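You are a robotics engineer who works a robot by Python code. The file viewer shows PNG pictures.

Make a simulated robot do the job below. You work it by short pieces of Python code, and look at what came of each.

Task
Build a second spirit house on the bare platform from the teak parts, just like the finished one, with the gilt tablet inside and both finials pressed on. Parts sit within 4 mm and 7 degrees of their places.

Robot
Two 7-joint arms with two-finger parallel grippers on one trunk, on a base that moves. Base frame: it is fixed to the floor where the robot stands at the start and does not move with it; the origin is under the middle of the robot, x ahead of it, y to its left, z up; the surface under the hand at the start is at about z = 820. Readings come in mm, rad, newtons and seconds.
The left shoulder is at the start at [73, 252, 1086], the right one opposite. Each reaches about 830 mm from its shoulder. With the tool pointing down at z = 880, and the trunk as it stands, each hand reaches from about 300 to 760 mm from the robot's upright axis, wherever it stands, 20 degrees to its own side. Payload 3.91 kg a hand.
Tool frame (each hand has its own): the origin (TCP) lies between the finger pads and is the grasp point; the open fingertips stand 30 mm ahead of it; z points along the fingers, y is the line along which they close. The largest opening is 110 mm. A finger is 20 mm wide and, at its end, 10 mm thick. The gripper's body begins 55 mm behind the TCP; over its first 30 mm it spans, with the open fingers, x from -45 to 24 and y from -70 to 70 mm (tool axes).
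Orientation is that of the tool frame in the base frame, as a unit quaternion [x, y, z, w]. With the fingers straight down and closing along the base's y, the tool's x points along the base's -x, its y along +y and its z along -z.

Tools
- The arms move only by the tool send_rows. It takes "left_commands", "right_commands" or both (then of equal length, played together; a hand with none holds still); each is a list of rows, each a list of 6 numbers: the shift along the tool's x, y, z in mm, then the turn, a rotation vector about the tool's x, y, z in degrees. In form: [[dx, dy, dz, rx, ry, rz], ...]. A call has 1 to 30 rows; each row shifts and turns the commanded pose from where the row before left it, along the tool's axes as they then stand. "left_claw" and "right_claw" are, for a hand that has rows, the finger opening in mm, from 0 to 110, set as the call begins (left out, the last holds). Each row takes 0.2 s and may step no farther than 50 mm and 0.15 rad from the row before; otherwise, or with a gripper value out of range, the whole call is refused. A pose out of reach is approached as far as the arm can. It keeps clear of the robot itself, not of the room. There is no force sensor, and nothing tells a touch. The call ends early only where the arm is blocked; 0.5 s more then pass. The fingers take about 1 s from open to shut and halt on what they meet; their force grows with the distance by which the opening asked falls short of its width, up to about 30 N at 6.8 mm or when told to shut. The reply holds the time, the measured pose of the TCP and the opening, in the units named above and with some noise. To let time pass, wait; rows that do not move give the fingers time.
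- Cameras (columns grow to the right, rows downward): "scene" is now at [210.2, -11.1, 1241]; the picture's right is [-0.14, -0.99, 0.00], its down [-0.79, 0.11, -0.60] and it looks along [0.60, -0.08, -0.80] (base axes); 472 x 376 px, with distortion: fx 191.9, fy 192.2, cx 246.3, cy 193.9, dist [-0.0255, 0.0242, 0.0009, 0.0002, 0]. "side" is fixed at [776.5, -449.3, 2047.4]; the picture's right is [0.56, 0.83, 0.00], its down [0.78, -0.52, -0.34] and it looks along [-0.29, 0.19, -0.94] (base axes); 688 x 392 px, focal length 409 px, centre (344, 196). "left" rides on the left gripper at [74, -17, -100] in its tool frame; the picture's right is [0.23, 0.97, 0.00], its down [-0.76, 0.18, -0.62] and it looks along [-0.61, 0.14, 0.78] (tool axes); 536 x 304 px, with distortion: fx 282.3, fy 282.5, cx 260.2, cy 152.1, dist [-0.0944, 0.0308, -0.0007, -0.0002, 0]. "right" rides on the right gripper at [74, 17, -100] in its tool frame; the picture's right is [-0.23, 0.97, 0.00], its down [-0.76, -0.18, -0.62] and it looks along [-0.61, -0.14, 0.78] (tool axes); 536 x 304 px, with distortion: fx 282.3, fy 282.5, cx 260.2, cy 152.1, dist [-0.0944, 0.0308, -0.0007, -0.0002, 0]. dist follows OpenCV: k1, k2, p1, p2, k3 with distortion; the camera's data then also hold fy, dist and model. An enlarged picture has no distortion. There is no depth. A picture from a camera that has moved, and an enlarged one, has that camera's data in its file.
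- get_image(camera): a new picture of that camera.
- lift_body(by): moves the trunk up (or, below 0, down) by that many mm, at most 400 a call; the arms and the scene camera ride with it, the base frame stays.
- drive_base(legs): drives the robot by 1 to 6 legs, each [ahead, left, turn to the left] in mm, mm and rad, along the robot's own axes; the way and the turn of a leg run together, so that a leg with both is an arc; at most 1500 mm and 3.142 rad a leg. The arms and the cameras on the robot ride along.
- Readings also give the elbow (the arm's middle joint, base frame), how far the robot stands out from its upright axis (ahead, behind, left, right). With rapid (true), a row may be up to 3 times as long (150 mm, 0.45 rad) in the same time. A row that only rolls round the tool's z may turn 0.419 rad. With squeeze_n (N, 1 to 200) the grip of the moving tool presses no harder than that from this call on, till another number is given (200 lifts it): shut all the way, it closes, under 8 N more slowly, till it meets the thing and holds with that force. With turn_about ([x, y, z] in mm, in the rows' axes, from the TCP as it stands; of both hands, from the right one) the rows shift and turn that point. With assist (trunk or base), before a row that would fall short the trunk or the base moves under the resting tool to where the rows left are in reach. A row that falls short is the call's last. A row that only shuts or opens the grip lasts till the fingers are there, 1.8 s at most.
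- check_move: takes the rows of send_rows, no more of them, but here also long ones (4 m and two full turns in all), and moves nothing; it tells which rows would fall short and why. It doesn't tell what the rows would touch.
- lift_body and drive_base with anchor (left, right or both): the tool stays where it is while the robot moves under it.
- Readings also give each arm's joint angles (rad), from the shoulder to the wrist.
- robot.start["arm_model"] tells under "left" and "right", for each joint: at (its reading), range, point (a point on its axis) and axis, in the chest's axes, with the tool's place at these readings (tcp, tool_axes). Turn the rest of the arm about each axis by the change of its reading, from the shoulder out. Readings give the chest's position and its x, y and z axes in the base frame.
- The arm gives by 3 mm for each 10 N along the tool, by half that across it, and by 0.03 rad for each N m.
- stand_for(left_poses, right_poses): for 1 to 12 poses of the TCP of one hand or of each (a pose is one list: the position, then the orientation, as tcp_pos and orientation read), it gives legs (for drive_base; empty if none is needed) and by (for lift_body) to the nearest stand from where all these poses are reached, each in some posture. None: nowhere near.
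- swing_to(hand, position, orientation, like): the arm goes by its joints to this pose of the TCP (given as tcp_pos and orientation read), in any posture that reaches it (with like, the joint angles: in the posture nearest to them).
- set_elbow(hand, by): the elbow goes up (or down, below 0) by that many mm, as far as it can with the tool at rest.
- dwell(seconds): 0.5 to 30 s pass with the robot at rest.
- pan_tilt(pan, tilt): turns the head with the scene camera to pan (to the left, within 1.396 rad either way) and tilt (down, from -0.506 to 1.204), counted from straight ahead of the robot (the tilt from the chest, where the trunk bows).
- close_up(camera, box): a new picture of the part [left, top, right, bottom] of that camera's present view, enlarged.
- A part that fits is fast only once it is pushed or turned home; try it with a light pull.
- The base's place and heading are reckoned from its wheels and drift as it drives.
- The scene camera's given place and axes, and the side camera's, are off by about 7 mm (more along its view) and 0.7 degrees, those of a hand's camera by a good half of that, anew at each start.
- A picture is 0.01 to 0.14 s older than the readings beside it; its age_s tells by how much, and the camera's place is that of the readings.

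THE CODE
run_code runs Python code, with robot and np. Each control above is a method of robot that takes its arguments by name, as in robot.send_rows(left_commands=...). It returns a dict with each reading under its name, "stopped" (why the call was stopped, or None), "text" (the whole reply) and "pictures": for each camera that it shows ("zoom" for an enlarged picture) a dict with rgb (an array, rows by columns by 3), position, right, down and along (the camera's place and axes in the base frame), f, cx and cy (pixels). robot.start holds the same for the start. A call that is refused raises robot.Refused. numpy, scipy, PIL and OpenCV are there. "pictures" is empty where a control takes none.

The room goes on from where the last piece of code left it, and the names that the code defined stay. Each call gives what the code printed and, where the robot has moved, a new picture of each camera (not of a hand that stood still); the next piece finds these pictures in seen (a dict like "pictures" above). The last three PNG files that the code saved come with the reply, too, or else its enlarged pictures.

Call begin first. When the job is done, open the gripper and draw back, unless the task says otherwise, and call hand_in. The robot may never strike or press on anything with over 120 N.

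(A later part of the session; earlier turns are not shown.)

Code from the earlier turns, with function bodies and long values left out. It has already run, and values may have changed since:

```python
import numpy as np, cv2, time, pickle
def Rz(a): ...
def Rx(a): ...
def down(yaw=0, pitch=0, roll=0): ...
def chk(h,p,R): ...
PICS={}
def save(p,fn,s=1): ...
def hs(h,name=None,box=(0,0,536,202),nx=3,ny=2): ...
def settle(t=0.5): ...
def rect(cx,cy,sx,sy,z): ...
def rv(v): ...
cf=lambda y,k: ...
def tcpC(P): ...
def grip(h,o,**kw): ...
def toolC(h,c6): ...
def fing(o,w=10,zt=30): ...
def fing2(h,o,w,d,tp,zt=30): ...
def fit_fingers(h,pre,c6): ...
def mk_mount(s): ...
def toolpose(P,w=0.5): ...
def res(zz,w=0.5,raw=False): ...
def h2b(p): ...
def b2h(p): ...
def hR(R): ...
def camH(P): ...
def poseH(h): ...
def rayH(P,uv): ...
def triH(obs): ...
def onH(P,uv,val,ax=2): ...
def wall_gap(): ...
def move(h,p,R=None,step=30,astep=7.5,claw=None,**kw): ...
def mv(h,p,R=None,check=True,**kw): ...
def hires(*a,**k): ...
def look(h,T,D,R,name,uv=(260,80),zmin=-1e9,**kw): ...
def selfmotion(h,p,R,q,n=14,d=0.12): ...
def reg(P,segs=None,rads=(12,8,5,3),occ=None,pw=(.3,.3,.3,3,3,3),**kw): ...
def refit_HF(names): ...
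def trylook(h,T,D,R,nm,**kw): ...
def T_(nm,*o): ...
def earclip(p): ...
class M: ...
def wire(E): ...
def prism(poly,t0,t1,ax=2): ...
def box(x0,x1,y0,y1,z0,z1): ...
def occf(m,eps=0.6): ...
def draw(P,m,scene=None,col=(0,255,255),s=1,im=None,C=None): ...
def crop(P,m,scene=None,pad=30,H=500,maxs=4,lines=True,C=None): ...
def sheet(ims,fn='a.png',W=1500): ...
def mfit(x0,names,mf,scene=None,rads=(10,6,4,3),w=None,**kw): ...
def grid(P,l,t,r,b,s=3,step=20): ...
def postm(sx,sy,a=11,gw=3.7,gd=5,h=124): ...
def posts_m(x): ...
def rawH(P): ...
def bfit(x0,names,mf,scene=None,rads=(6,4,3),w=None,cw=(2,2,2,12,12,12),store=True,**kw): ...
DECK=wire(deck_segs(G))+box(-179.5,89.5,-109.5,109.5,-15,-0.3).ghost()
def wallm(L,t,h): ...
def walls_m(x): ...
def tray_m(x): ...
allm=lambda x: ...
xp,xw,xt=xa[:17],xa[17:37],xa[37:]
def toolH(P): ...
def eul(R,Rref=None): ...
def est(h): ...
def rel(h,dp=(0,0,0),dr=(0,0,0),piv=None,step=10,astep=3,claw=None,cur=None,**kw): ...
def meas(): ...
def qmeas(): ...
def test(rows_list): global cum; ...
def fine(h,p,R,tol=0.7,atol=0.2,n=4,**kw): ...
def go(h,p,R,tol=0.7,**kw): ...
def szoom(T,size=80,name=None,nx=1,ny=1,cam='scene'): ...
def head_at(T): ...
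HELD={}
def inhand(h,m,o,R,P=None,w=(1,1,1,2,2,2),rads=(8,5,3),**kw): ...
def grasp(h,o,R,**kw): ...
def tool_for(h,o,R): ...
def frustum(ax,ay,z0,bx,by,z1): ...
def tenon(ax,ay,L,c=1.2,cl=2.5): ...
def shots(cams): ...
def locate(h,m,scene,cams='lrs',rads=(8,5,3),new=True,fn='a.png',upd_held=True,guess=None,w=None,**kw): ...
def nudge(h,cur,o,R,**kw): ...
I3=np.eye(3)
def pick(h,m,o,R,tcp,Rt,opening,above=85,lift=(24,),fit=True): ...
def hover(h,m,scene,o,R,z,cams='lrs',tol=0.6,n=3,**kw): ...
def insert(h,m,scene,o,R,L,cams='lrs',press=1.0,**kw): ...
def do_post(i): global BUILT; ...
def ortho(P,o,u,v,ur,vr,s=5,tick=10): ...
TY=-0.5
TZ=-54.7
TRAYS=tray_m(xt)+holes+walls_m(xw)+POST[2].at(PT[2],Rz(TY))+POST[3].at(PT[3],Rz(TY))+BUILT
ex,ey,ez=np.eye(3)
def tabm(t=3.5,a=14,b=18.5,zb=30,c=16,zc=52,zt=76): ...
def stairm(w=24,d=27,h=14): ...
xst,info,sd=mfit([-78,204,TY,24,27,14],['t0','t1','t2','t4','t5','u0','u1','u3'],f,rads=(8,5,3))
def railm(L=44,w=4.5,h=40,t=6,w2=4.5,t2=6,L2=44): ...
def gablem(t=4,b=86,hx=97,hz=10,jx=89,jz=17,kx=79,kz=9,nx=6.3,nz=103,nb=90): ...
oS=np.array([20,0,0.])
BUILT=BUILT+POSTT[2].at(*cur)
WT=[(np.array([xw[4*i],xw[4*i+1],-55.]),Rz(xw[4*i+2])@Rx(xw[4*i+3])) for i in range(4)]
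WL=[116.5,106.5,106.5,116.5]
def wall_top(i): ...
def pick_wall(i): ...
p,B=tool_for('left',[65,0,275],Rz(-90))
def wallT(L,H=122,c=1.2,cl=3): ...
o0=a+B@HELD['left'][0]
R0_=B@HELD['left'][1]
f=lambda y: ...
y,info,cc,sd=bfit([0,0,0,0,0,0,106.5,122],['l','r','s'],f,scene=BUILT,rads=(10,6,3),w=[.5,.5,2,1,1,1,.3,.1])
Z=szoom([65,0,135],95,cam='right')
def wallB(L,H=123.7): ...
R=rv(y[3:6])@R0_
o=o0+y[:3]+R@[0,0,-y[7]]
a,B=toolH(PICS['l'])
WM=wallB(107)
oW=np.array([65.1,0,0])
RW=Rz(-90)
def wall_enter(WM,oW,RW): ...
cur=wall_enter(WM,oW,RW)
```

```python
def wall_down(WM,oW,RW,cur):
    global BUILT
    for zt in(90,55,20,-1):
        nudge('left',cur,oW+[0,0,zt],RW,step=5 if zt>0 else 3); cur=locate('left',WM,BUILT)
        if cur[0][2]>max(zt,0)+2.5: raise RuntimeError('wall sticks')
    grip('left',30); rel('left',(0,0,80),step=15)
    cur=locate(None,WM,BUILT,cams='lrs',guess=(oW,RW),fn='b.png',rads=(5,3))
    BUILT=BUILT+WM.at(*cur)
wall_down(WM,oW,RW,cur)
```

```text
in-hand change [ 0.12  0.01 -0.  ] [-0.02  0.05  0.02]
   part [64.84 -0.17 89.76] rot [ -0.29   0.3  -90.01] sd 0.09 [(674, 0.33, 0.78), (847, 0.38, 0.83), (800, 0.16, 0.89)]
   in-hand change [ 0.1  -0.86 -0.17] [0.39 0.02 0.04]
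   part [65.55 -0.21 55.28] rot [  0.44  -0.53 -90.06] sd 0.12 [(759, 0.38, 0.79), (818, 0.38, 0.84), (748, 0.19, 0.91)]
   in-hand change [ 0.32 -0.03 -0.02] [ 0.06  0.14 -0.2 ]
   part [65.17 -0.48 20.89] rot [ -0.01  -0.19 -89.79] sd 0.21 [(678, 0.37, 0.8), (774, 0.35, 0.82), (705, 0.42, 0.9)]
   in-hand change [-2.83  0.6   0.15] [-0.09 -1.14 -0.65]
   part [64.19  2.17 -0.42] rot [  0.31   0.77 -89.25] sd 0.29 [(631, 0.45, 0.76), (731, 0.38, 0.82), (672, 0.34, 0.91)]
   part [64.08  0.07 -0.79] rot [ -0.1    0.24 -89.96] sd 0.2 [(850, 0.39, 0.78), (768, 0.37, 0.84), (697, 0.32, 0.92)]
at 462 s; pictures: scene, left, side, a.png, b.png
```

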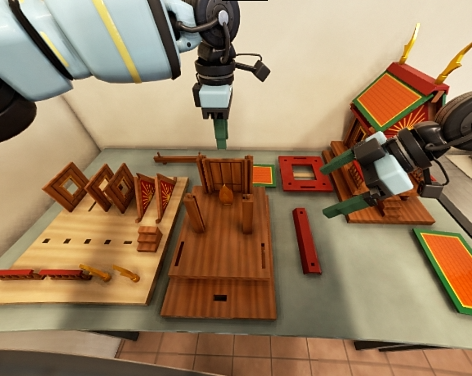

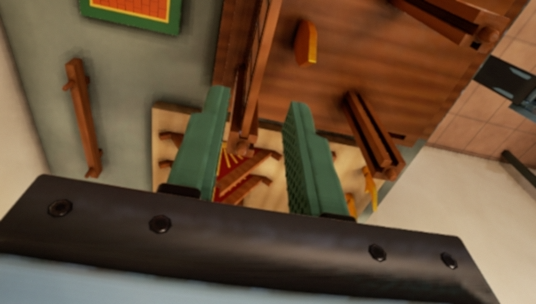

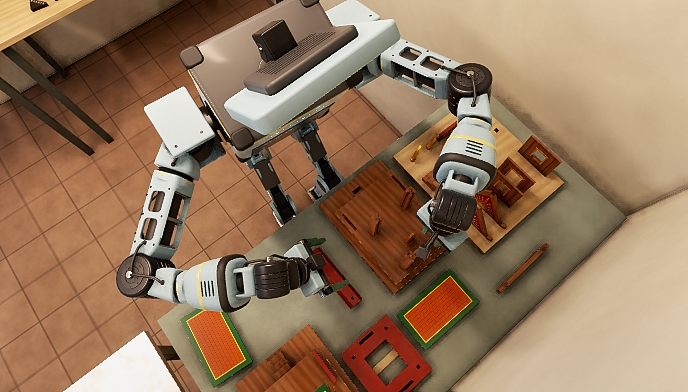

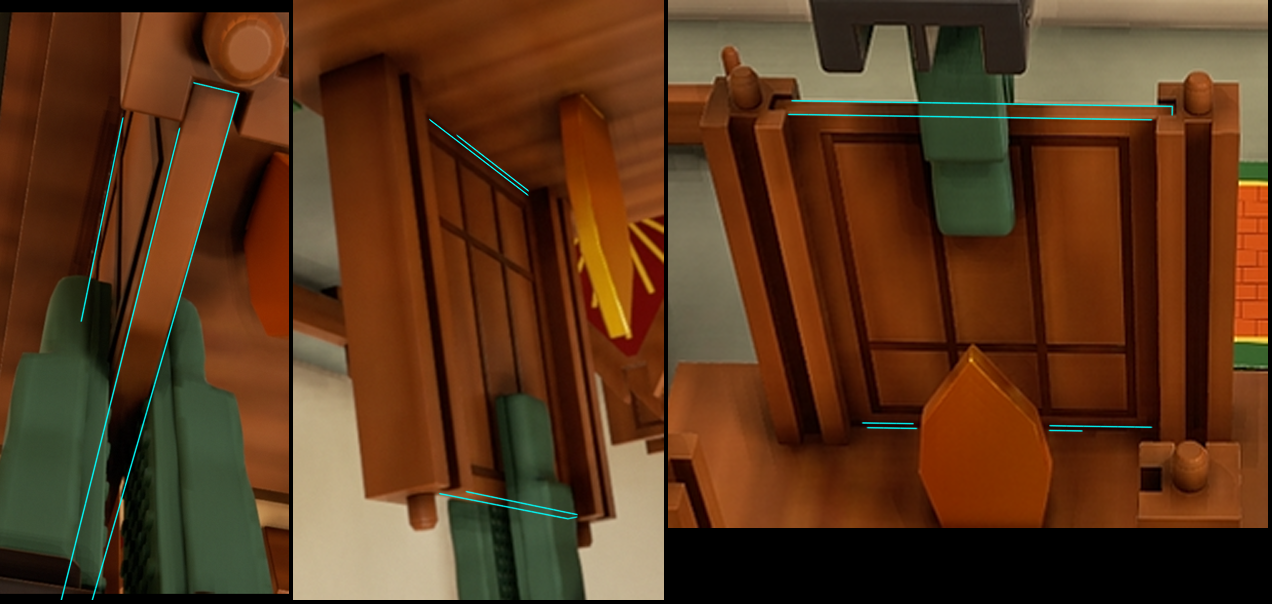

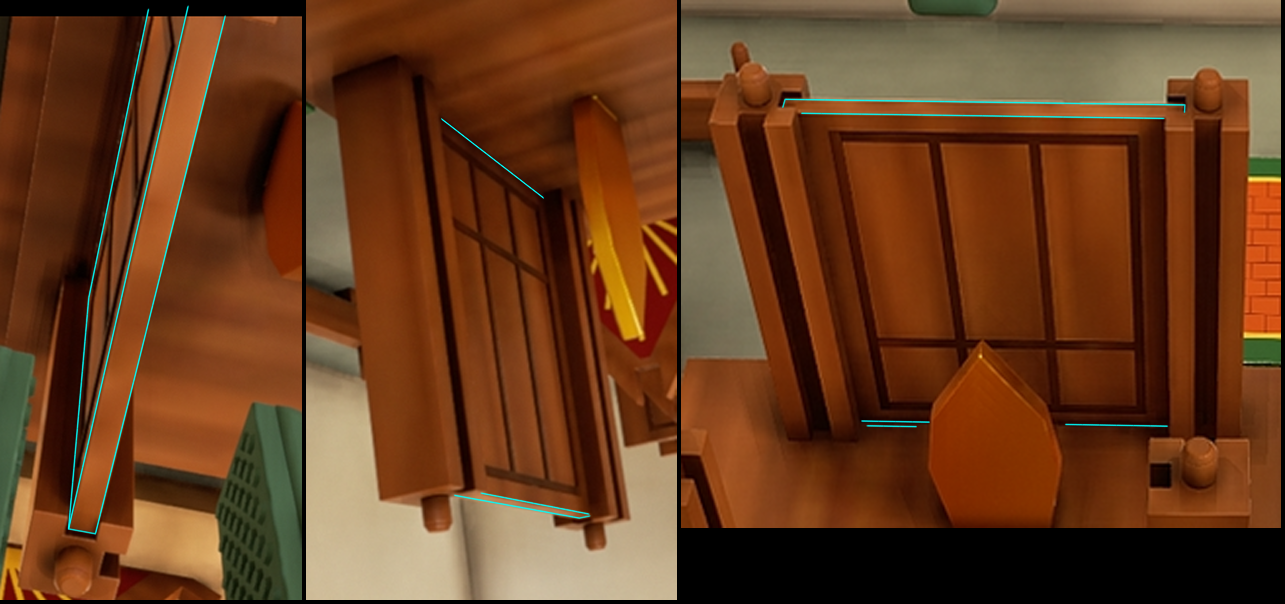

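```python
def wallB(L,H=123.2): return wallT(L,H,1.2,3.5).at([0,0,H])
def wall_down(WM,oW,RW,cur):
    global BUILT
    for zt in(85,45,12,-1):
        nudge('left',cur,oW+[0,0,zt],RW,step=5 if zt>0 else 3); cur=locate('left',WM,BUILT,upd_held=False,rads=(5,3),w=[2,2,1,6,6,6])
        if cur[0][2]>max(zt,0)+2.5: raise RuntimeError('wall sticks')
    grip('left',30); rel('left',(0,0,80),step=15)
    cur=locate(None,WM,BUILT,cams='lrs',guess=(oW,RW),fn='b.png',rads=(5,3),w=[2,2,1,6,6,6])
    BUILT=BUILT+WM.at(*cur)
def do_wall(i,oW,yaw):
    global WM,RW,cur
    pick_wall(i); oi,Ri=HELD['left']; HELD['left']=(oi+[0,0,123.2],Ri)
    WM=wallB(WL[i]+0.5); RW=Rz(yaw)
    mv('left',[20,250,275],down(180+yaw/2)); p,B=tool_for('left',oW+[0,0,165],RW); mv('left',p,B)
    cur=wall_enter(WM,oW,RW)
    wall_down(WM,oW,RW,cur)
do_wall(0,np.array([0.05,59.95,0]),-0.1)
```

```text
at grasp (array([-1.24,  0.3 ,  1.27]), array([-0.04, -0.19, -0.1 ]))
opening 5.3 in hand [ 1.25  0.29 -3.72]
   in-hand change [-0.94  0.42 -0.4 ] [-0.24 -0.44  0.02]
   part [ -0.79  59.02 140.86] rot [-0.46  0.61  0.07] sd 0.14 [(562, 0.3, 0.79), (822, 0.38, 0.85), (854, 0.28, 0.89)]
   in-hand change [-0.06  0.01  0.12] [-0.   -0.02 -0.04]
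   part [  0.48  60.14 139.72] rot [ 0.18  0.   -0.27] sd 0.13 [(541, 0.27, 0.79), (819, 0.38, 0.85), (859, 0.3, 0.9)]
   in-hand change [ 0.05  0.01 -0.07] [-0.01  0.02  0.02]
   part [  0.57  59.99 127.6 ] rot [ 0.34 -0.12 -0.26] sd 0.1 [(547, 0.27, 0.86), (830, 0.37, 0.84), (853, 0.28, 0.91)]
   in-hand change [-0.   -0.   -0.11] [-0.   -0.01 -0.02]
   part [ -0.24  60.51 119.7 ] rot [-0.15 -0.13 -0.23] sd 0.09 [(579, 0.32, 0.81), (828, 0.37, 0.85), (842, 0.28, 0.9)]
   part [ 0.34 59.92 85.19] rot [-0.16 -0.05  0.25] sd 0.14 [(682, 0.34, 0.81), (791, 0.4, 0.83), (798, 0.32, 0.85)]
   part [ 0.02 59.72 44.48] rot [ 0.04 -0.11 -0.24] sd 0.19 [(677, 0.45, 0.81), (739, 0.39, 0.85), (692, 0.26, 0.88)]
   part [-0.4  59.62 11.85] rot [ 0.14 -0.23  0.09] sd 0.16 [(567, 0.46, 0.74), (748, 0.4, 0.81), (658, 0.3, 0.84)]
   part [-0.79 59.21  0.3 ] rot [ 0.26  0.27 -0.11] sd 0.16 [(520, 0.37, 0.78), (730, 0.4, 0.81), (650, 0.32, 0.85)]
   part [-0.66 60.06 -0.31] rot [-0.02  0.05  0.12] sd 0.2 [(758, 0.38, 0.78), (753, 0.4, 0.79), (679, 0.37, 0.85)]
at 499 s; pictures: scene, left, side, a.png, b.png
```

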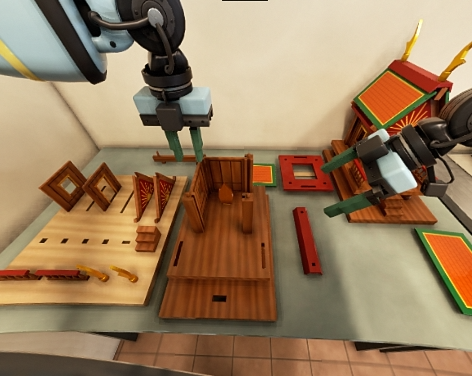

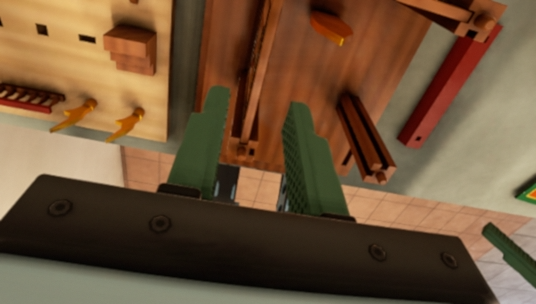

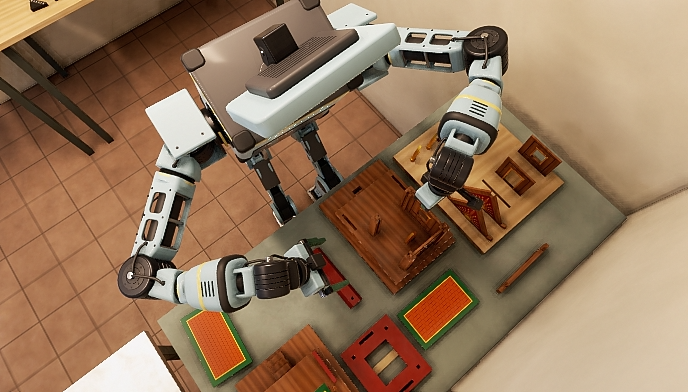

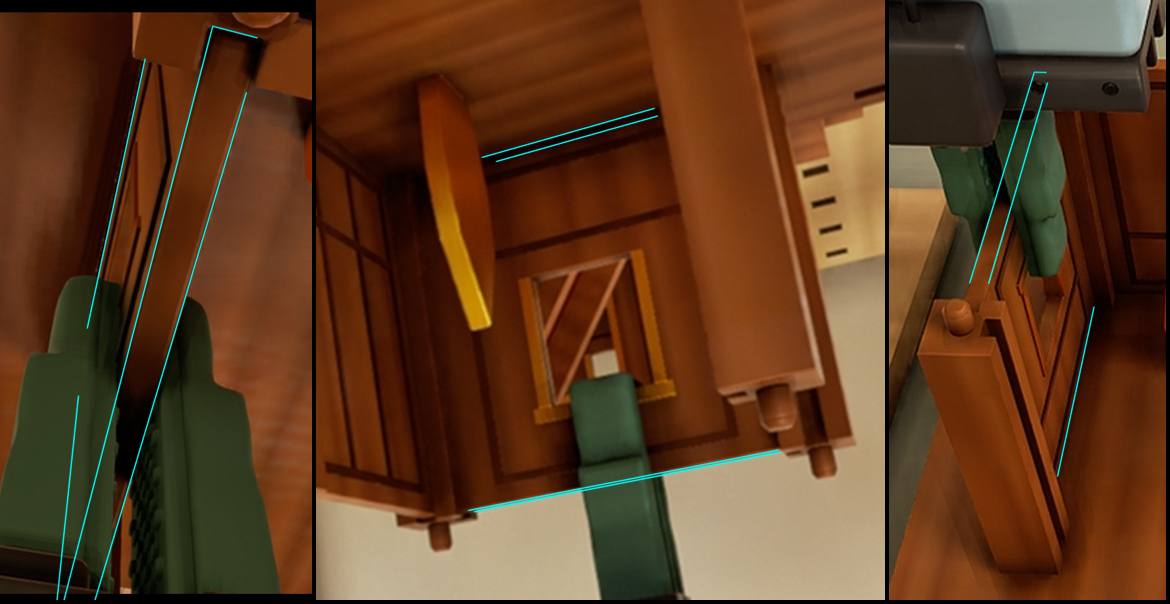

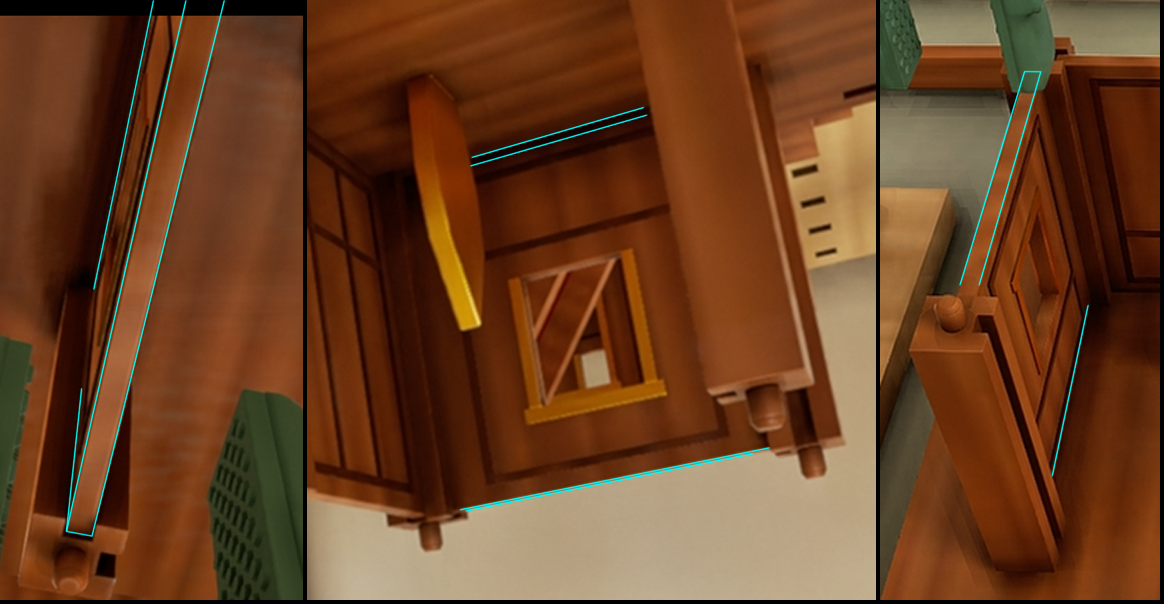

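```python
do_wall(3,np.array([0.15,-59.9,0]),0.14)
```

```text
at grasp (array([-0.06,  0.24,  0.47]), array([ 0.31,  0.01, -0.37]))
opening 5.7 in hand [ 0.06  0.21 -4.53]
   in-hand change [0.19 0.39 0.22] [-0.21 -0.15  0.08]
   part [  0.09 -59.76 139.37] rot [-0.12  0.32  0.16] sd 0.14 [(355, 0.3, 0.87), (810, 0.39, 0.86), (783, 0.44, 0.74)]
   in-hand change [-0.02 -0.   -0.16] [-0.02 -0.02  0.04]
   part [  0.47 -59.9  127.67] rot [-0.07 -0.14  0.1 ] sd 0.11 [(363, 0.28, 0.88), (764, 0.44, 0.88), (778, 0.42, 0.79)]
   in-hand change [0.19 0.02 0.17] [ 0.01  0.09 -0.08]
   part [  0.69 -60.26 120.09] rot [-0.15 -0.31  0.1 ] sd 0.12 [(384, 0.29, 0.88), (742, 0.4, 0.86), (740, 0.41, 0.79)]
   part [ -0.33 -60.15  84.74] rot [-0.13  0.25  0.17] sd 0.13 [(400, 0.28, 0.82), (686, 0.43, 0.86), (676, 0.32, 0.84)]
   part [ -0.38 -59.24  44.83] rot [0.38 0.13 0.25] sd 0.15 [(413, 0.32, 0.78), (570, 0.53, 0.85), (604, 0.33, 0.85)]
   part [  0.34 -59.7   10.8 ] rot [ 0.19 -0.27  0.21] sd 0.14 [(397, 0.48, 0.7), (591, 0.55, 0.83), (544, 0.34, 0.86)]
   part [  1.89 -60.66   0.52] rot [-0.31 -0.58 -0.28] sd 0.19 [(380, 0.56, 0.65), (598, 0.33, 0.8), (551, 0.34, 0.85)]
   part [  0.87 -60.15  -0.02] rot [-0.08  0.02  0.04] sd 0.15 [(622, 0.35, 0.76), (655, 0.32, 0.77), (735, 0.36, 0.86)]
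at 540 s; pictures: scene, left, side, a.png, b.png
```

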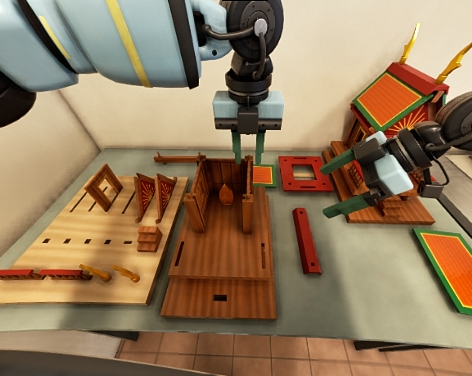

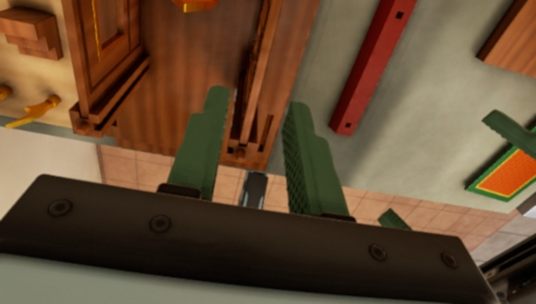

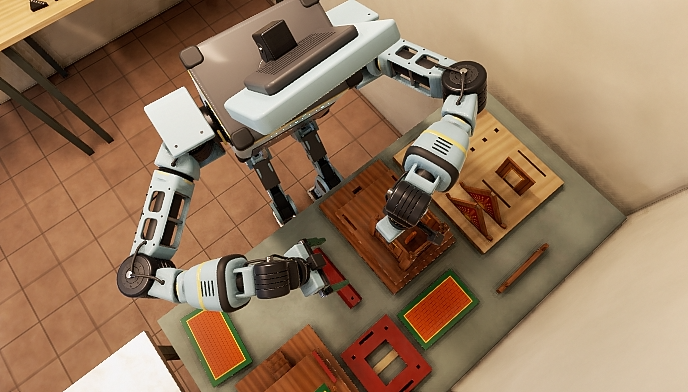

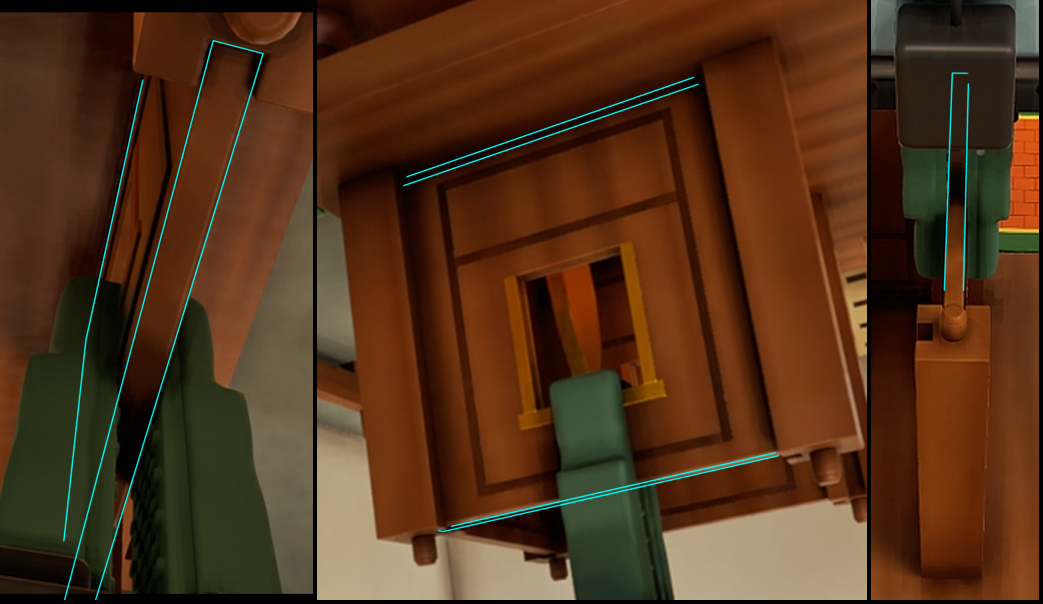

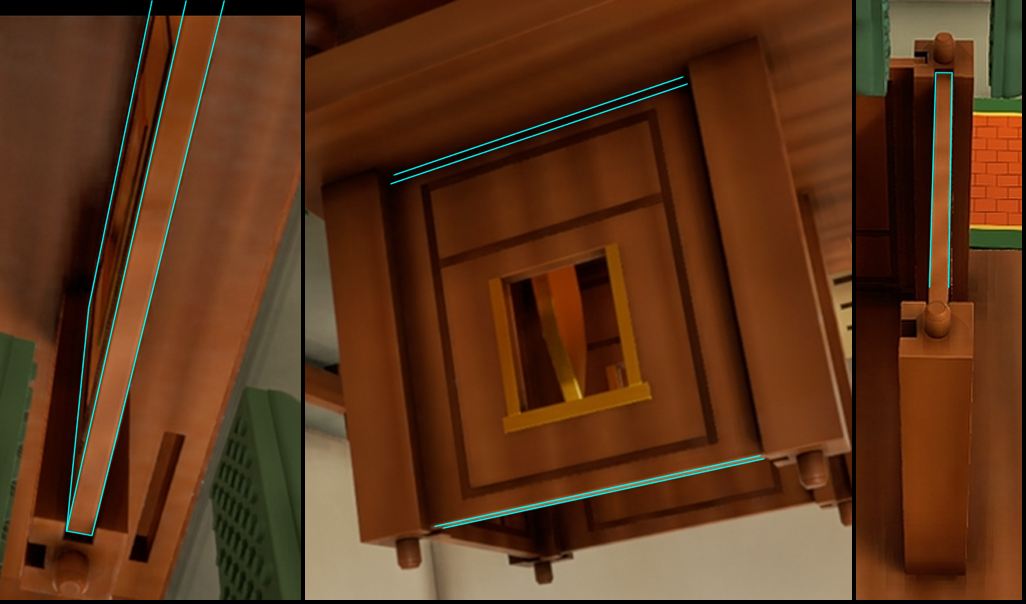

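```python
do_wall(1,np.array([-64.9,0.05,0]),-90.1)
```

```text
at grasp (array([-0.1 , -0.25, -2.49]), array([-0.39,  0.45,  0.13]))
opening 5.1 in hand [ 0.04 -0.2  -7.5 ]
   in-hand change [2.03 0.02 0.72] [0.1  0.77 0.01]
   part [-63.89  -1.65 139.4 ] rot [ -0.13  -0.49 -90.39] sd 0.12 [(451, 0.64, 0.66), (675, 0.37, 0.78), (685, 0.35, 0.85)]
   in-hand change [ 0.01 -0.04  0.01] [ 0.03  0.   -0.04]
   part [-64.71  -0.71 139.31] rot [ -0.38  -0.33 -90.04] sd 0.11 [(469, 0.69, 0.61), (676, 0.37, 0.78), (684, 0.36, 0.85)]
   in-hand change [0.01 0.19 0.08] [-0.13  0.01  0.14]
   part [-64.87   0.29 127.93] rot [ -0.06   0.19 -90.19] sd 0.12 [(462, 0.68, 0.65), (671, 0.37, 0.79), (685, 0.33, 0.87)]
   in-hand change [-0.07  0.02  0.31] [ 0.01 -0.   -0.01]
   part [-65.62   0.71 119.18] rot [  0.34  -0.14 -90.16] sd 0.14 [(475, 0.66, 0.7), (669, 0.35, 0.8), (666, 0.38, 0.82)]
   part [-65.31  -0.12  83.98] rot [ -0.26   0.39 -89.86] sd 0.13 [(517, 0.67, 0.68), (660, 0.47, 0.79), (635, 0.32, 0.85)]
   part [-64.85  -0.09  45.27] rot [  0.1    0.15 -90.32] sd 0.14 [(519, 0.63, 0.61), (636, 0.51, 0.76), (583, 0.34, 0.8)]
   part [-64.76  -0.74  11.56] rot [ -0.35  -0.25 -90.2 ] sd 0.15 [(413, 0.91, 0.52), (590, 0.52, 0.77), (601, 0.39, 0.8)]
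   part [-64.54   4.35   1.71] rot [  1.32   1.26 -89.99] sd 0.47 [(403, 0.86, 0.55), (573, 0.51, 0.8), (603, 0.43, 0.81)]
   part [-64.86   0.15   0.26] rot [ -0.14  -0.09 -90.03] sd 0.22 [(601, 0.56, 0.67), (650, 0.45, 0.82), (661, 0.36, 0.86)]
at 578 s; pictures: scene, left, side, a.png, b.png
```

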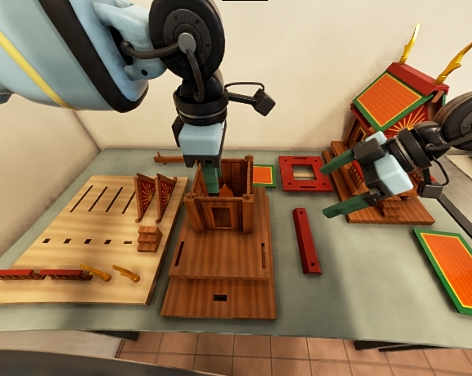

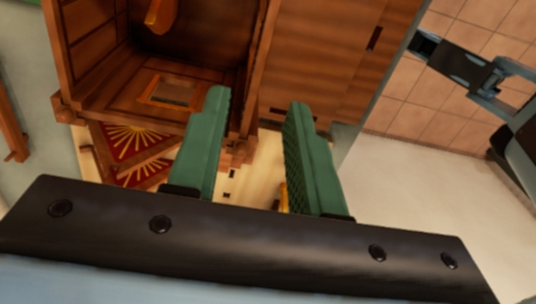

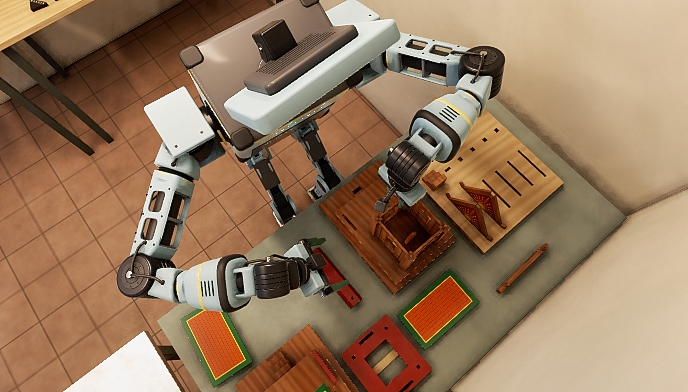

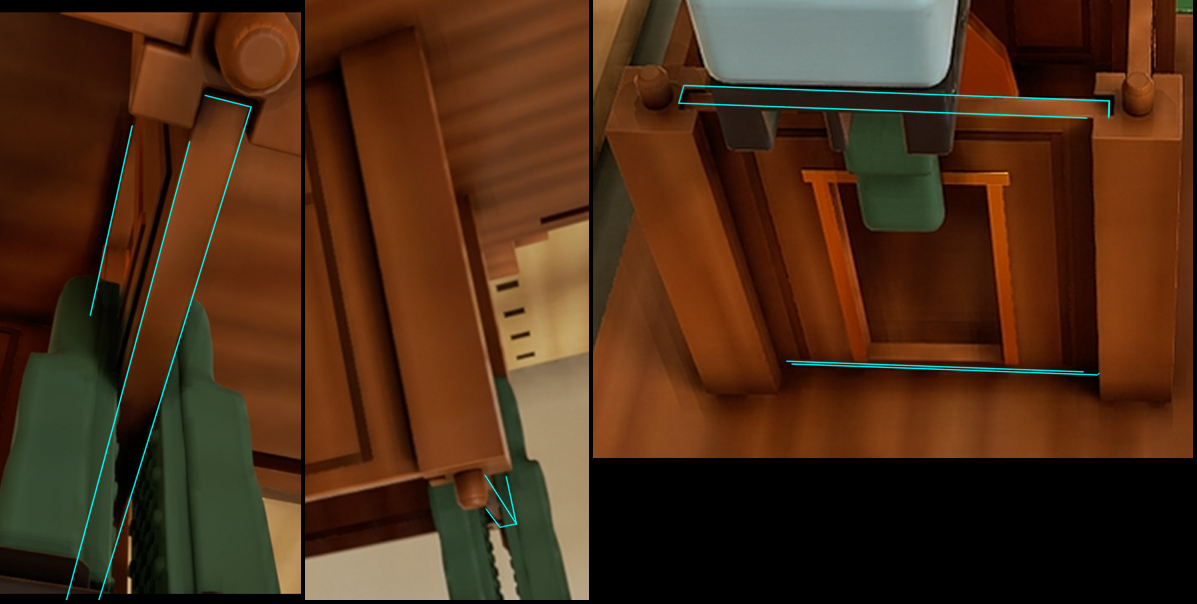

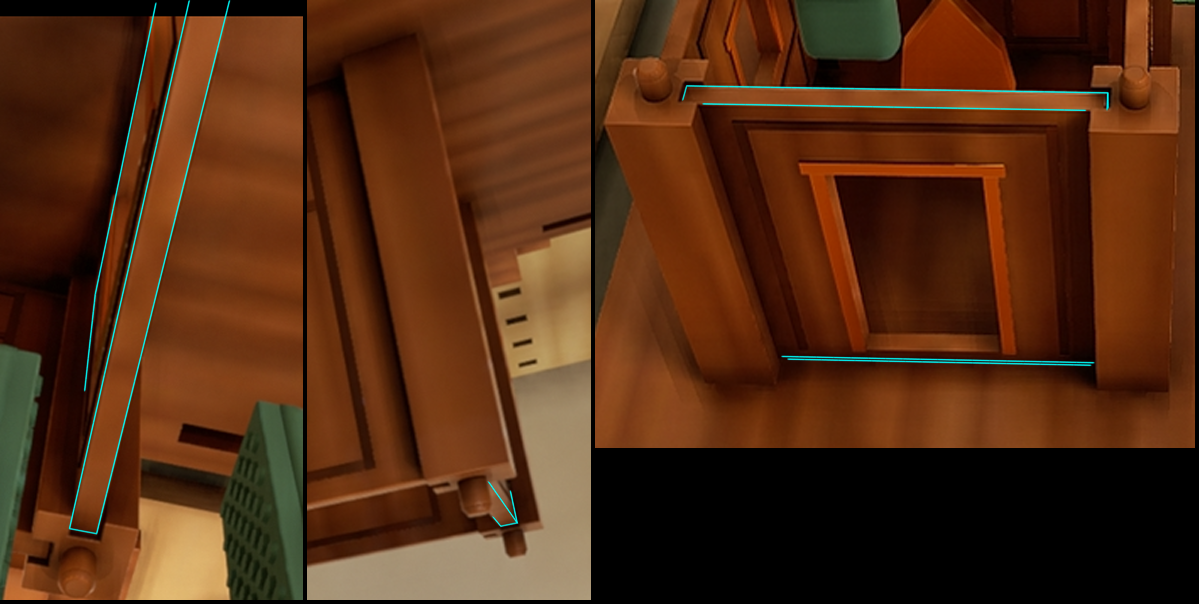

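```python
mv('left',[-65,0,240]); mv('left',[-60,200,200],down(45)); mv('left',[-78,204,120],down(0),claw=72)
for pp,R in [([-170,-215,20],down(-265,42)),([-160,-220,30],down(-260,40))]:
    t=chk('right',h2b(pp),hR(R)); print(t)
    if 'every' in t: mv('right',[-120,-235,110],R); mv('right',pp,R); break
head_at([-150,0,-20]); settle()
SC={'T':[-140,0,-10],'size':190}
shots('rs')
for n in 'rs': print(reg(PICS[n],BUILT.E,rads=(10,6,3),occ=occf(BUILT)))
def slab(x): return wire(rect(x[0],0,x[1],x[2],x[3])+rect((x[4]+x[5])/2,0,x[5]-x[4],2*x[6],x[3]))
PICS['plat_s1']['cam']='scene'; PICS['plat_s1']['HF']={'o':np.array([617.1,-141.8,897.5]),'yaw':5.47}; reg(PICS['plat_s1'],rads=(12,8,4,3))
print([onH('plat_s1',uv,-54) for uv in[(663,842),(748,835),(752,870),(666,877),(340,1003),(1084,929)]])
sheet([PICS['r']['rgb'],PICS['s']['rgb']])
```

```text
every row is in reach
(array([-0.02,  0.15, -0.55,  0.01, -0.09, -0.12]), [(224, 0.35, 0.79)])
(array([ 1.08, -0.87, -0.27,  0.11,  0.19,  0.05]), [(571, 0.32, 0.86)])
[array([-202.81,   15.06,  -54.  ]), array([-203.11,  -15.43,  -54.  ]), array([-215.67,  -14.99,  -54.  ]), array([-215.29,   15.19,  -54.  ]), array([-245.9 ,  123.98,  -54.  ]), array([-245.9 , -123.47,  -54.  ])]
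at 587 s; pictures: scene, right, left, side, a.png
```

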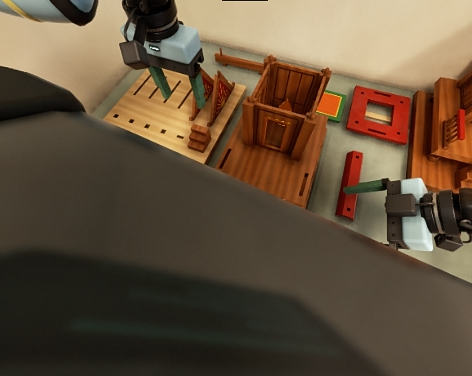

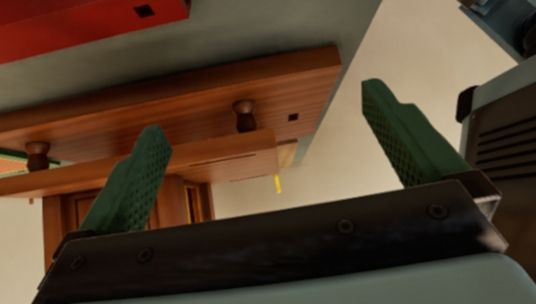

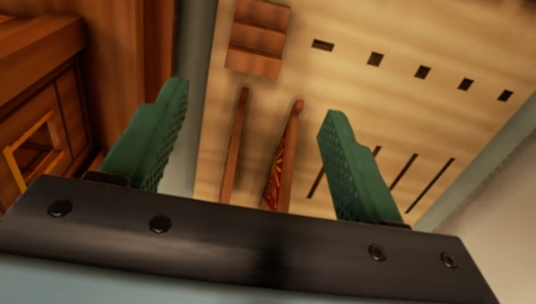

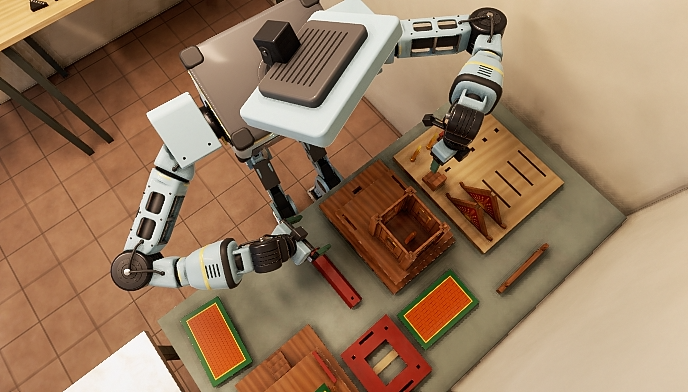

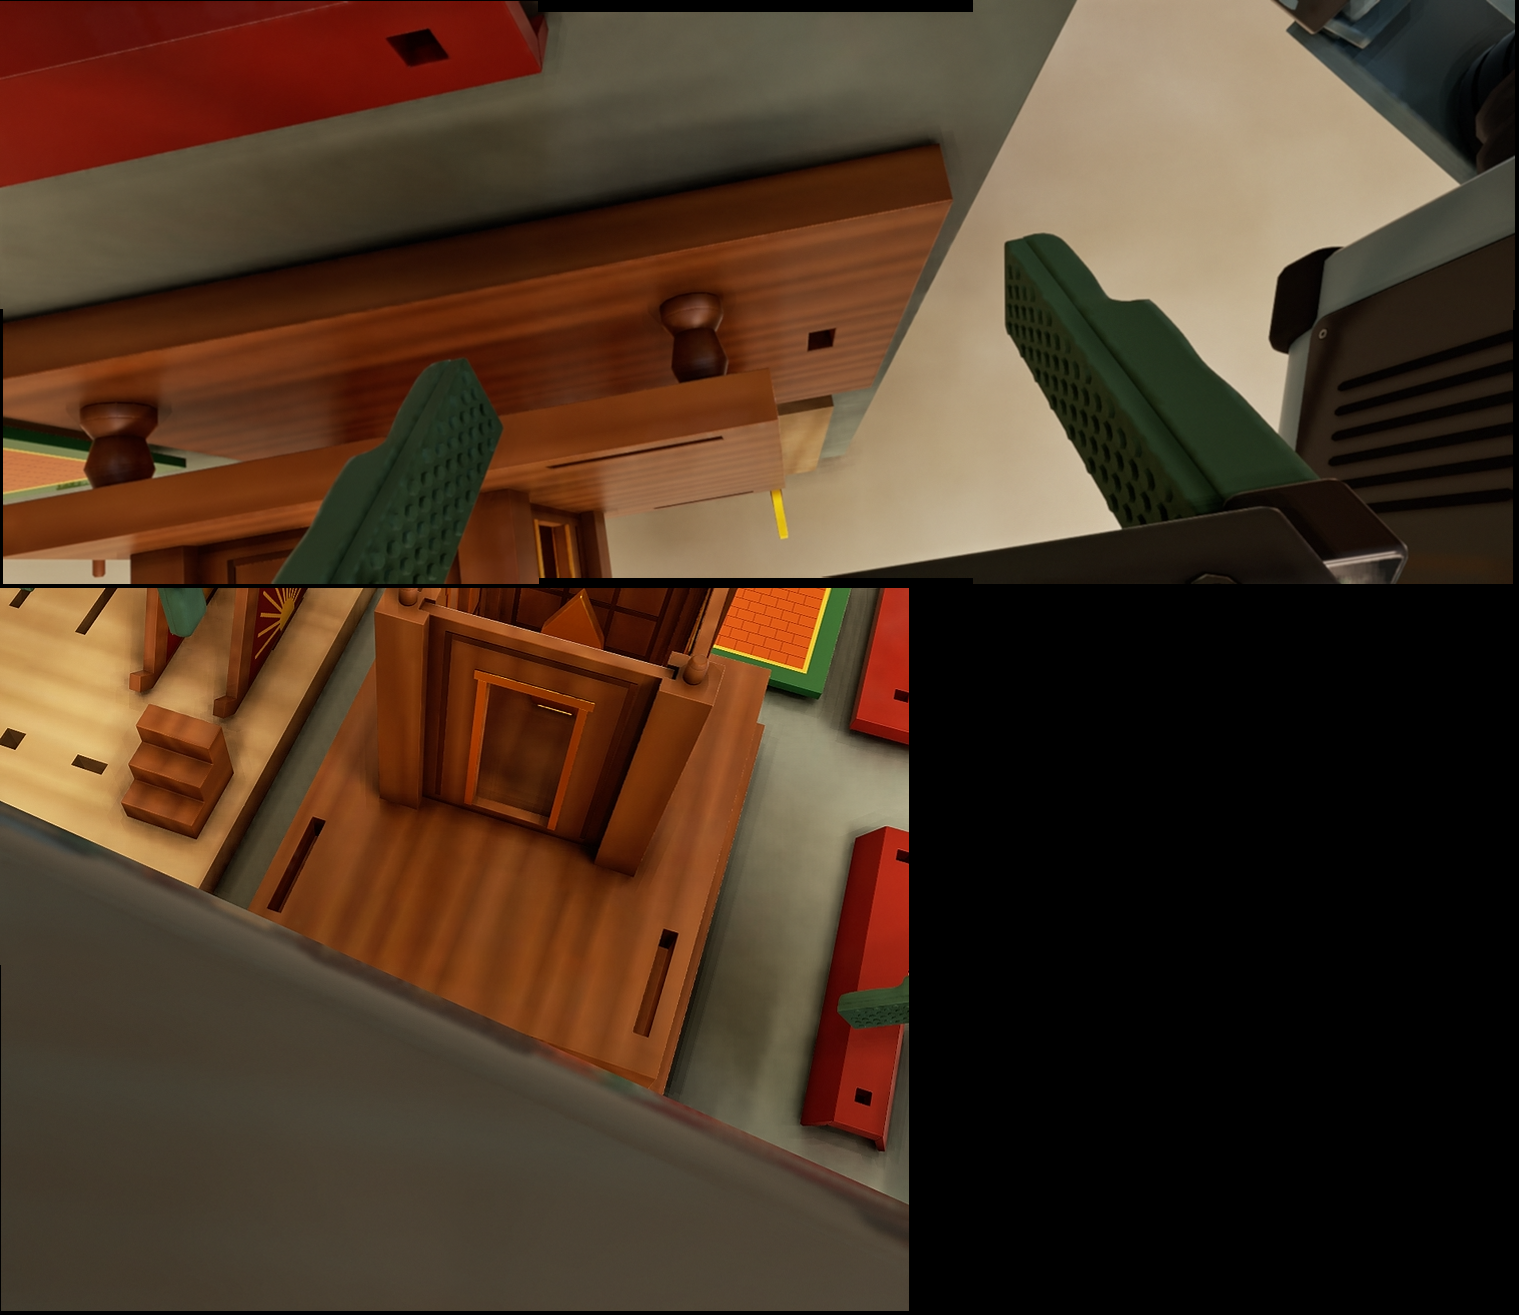

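```python
head_at([0,0,40])
HF0={'o':np.array([617.1,-141.8,897.5]),'yaw':5.47}
for n in ['cr6','cr7','cr3','cl7','cl10','cr11']:
    PICS[n]['HF']=HF0; reg(PICS[n],rads=(6,4,3))
xs_,info,sd=mfit([-209,12.6,30.6,-54.5,-246,105,124],['r','plat_s1','cr6','cr7','cr3','cl7','cl10','cr11','g0','g1','u2'],slab,scene=DECK,rads=(8,5,3)); print(xs_,info,sd)
SLAB=slab(xs_)+box(xs_[4]+.5,xs_[5]-.5,-xs_[6]+.5,xs_[6]-.5,-72,xs_[3]-.3).ghost()
BUILT=BUILT+SLAB
STM=stairm(23.85,26.7,14.05); oT=np.array([xst[0],xst[1],TZ]); R=down(-0.4)
print(chk('left',h2b([-209,0,-15]),hR(down(0))))
pick('left',STM,oT,Rz(TY),oT+[4,0,40],R,66,above=70,lift=(22,80),fit=False)
oi,Ri,y,info,Q=inhand('left',STM,*HELD['left'],w=(2,2,2,3,3,3)); print(y,info)
P=hs('left','p'); reg(P,(TRAYS).E,rads=(6,4,3),occ=occf(TRAYS+STM.at(*[toolH(P)[0]+toolH(P)[1]@oi,toolH(P)[1]@Ri])),pw=(2,2,2,8,8,8))
sheet([draw(Q,STM.at(oi,Ri)),ortho(P,oT,ex,ey,(-50,50),(-50,50))])
```

```text
[-208.76   11.25   30.65  -55.92 -244.94  104.95  124.83] [(86, 0.57, 0.83), (93, 0.18, 0.96), (51, 0.39, 0.82), (50, 0.37, 0.98), (20, 0.07, 1.0), (24, 0.3, 0.96), (16, 0.27, 0.94), (28, 0.59, 1.0), (21, 2.46, 0.0), (27, 0.33, 1.0), (55, 0.45, 0.87)] [0.07 0.13 0.13 0.03 0.03 0.09 0.03]
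every row is in reach
at grasp (array([-0.18,  0.79, -0.36]), array([-0.32,  0.08,  0.16]))
opening 47.7 in hand [ 3.77 -0.58 39.65]
[ 0.57  0.52  0.4   0.47  0.26 -0.  ] [(269, 0.41, 0.83)]
at 599 s; pictures: scene, left, side, a.png
```

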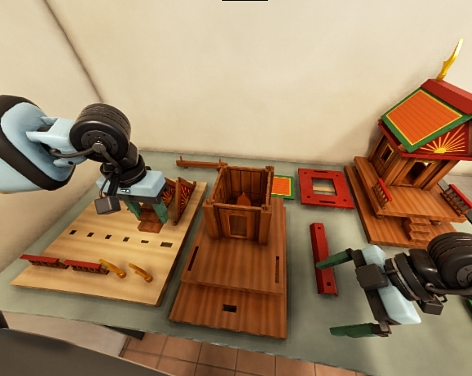

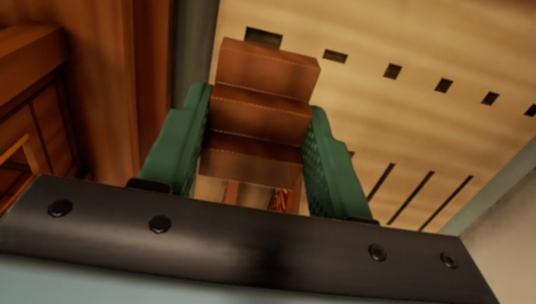

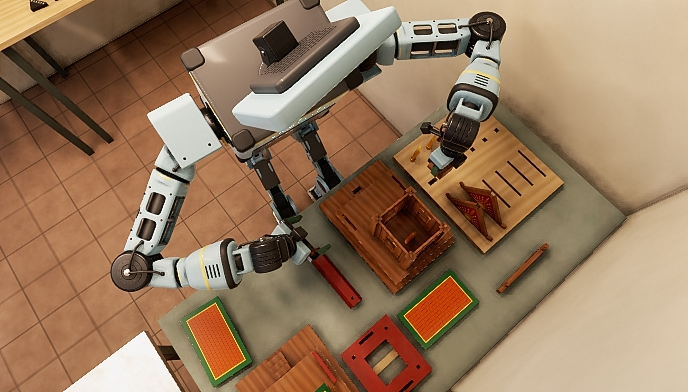

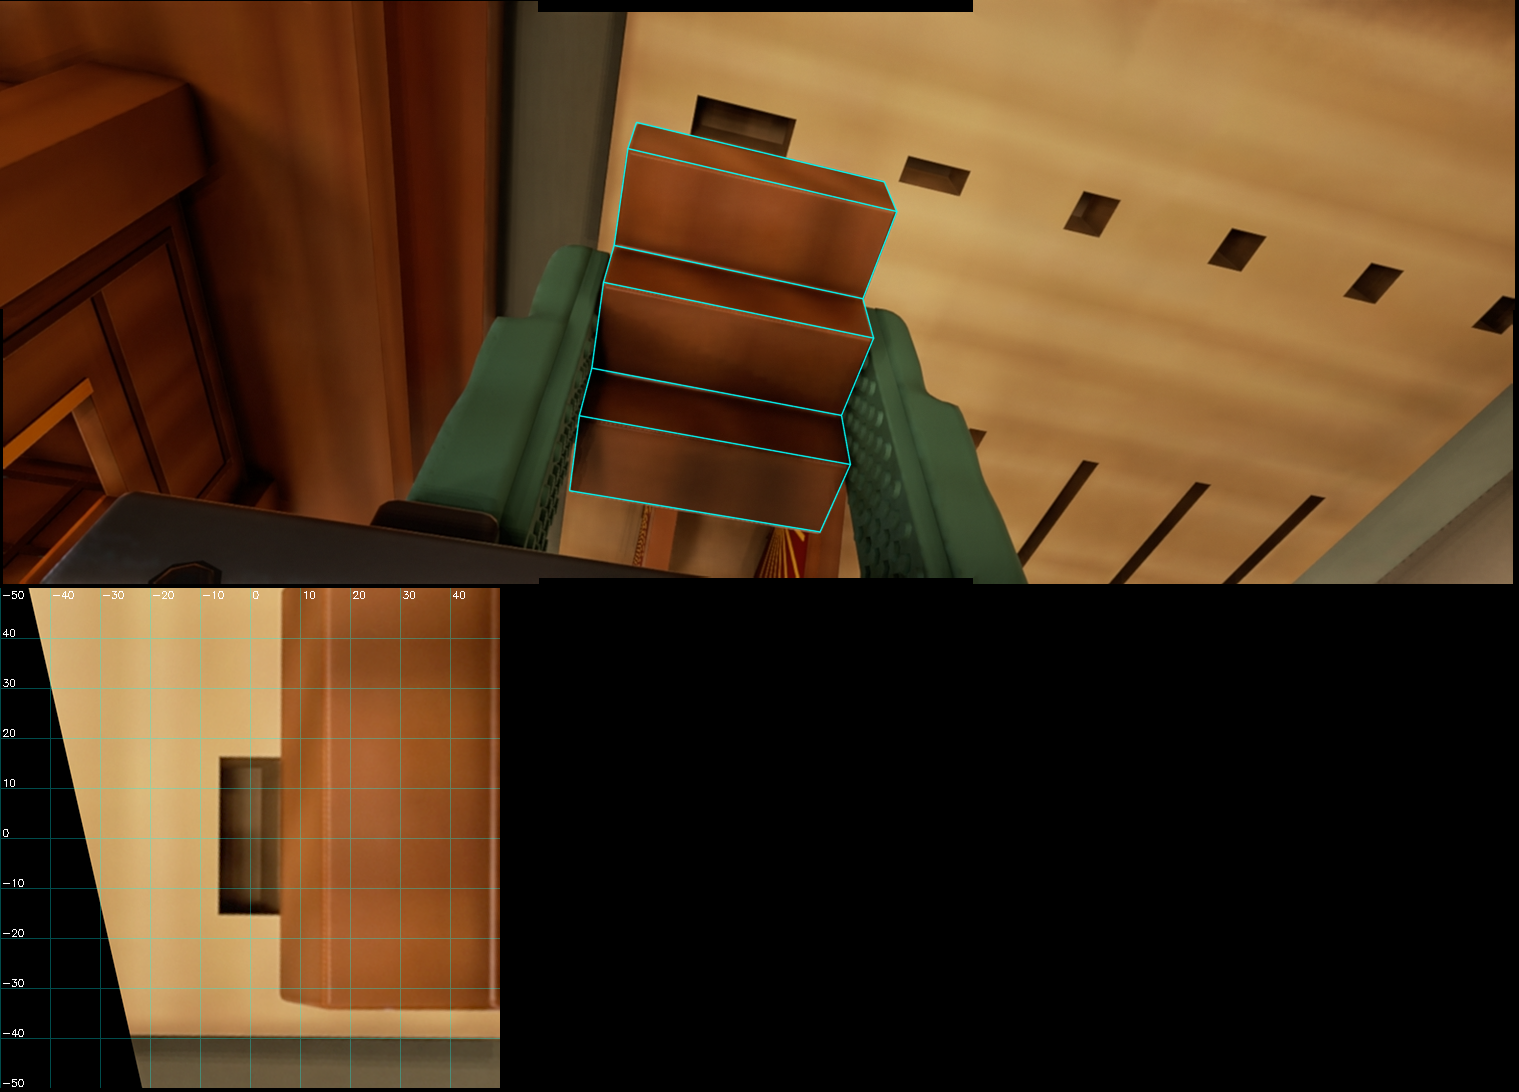

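```python
HELD['left']=(oi,Ri)
rel('left',(0,0,25)); a,_=poseH('left'); mv('left',[-190,170,a[2]]); mv('left',[-210,0,a[2]-20])
STT=STM+tenon(6,15,15)
oS=np.array([-208.3,0,-56.])
p,B=tool_for('left',oS+[-3,0,75],I3); go('left',p,B)
SC={'T':[-150,0,-10],'size':190}
cur=locate('left',STT,BUILT)
xs2,info,sd=mfit([-208.3,12.6,30.6,-56,-245,105,125],['r','s','l','plat_s1','cr6','cr7','cl7','cl10'],slab,scene=DECK+STT.at(*cur),rads=(3,2),w=[.1,20,20,20,20,20,20]); print(xs2,info)
sheet([ortho(n,oS,ex,ey,(-20,20),(-25,25),s=8) for n in('r','s','l','plat_s1')],'b.png')
```

```text
Traceback (most recent call last):
  File "code72", line 3, in <module>
    rel('left',(0,0,25)); a,_=poseH('left'); mv('left',[-190,170,a[2]]); mv('left',[-210,0,a[2]-20])
                                             ~~^^^^^^^^^^^^^^^^^^^^^^^^
RuntimeError: left hand would fall short: row 1 (row 1: joint 4 at its end (1 is at the shoulder); short by 12.0 mm and 0.0 rad; the last pose is in reach with the trunk moved by 50.0 mm; with assist the robot looks for a place from which the rows are in reach)
at 600 s; pictures: scene, left, side
```

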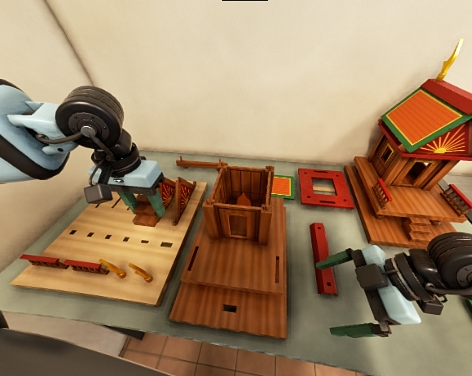

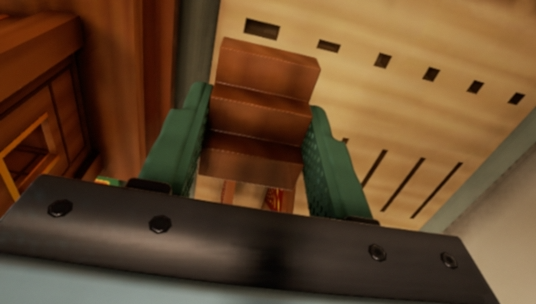

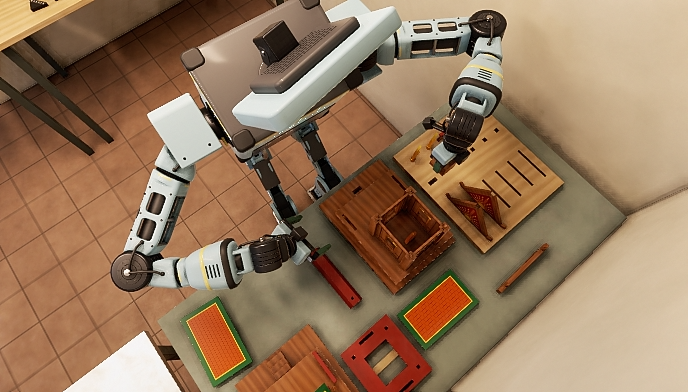

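```python
a,_=poseH('left'); mv('left',[-135,190,a[2]]); mv('left',[-145,50,a[2]]); mv('left',[-205,0,a[2]-40])
STT=STM+tenon(6,15,15)
oS=np.array([-208.3,0,-56.])
p,B=tool_for('left',oS+[-3,0,75],I3); go('left',p,B)
SC={'T':[-150,0,-10],'size':190}
cur=locate('left',STT,BUILT)
xs2,info,sd=mfit([-208.3,12.6,30.6,-56,-245,105,125],['r','s','l','plat_s1','cr6','cr7','cl7','cl10'],slab,scene=DECK+STT.at(*cur),rads=(3,2),w=[.1,20,20,20,20,20,20]); print(xs2,info)
sheet([ortho(n,oS,ex,ey,(-20,20),(-25,25),s=8) for n in('r','s','l','plat_s1')],'b.png')
```

```text
in-hand change [-0.01  0.35 -0.04] [-0.57 -0.06 -0.3 ]
   part [-211.15   -0.33   19.39] rot [ 0.63 -0.24 -0.07] sd 0.13 [(316, 0.23, 0.83), (368, 0.39, 0.79), (462, 0.35, 0.76)]
[-208.05   12.6    30.6   -55.99 -244.94  105.    124.85] [(85, 0.4, 0.89), (61, 0.2, 0.98), (43, 0.15, 1.0), (89, 0.19, 1.0), (30, 0.27, 0.97), (31, 0.24, 1.0), (24, 0.31, 0.96), (17, 0.2, 0.94)]
at 607 s; pictures: scene, left, side, a.png, b.png
```

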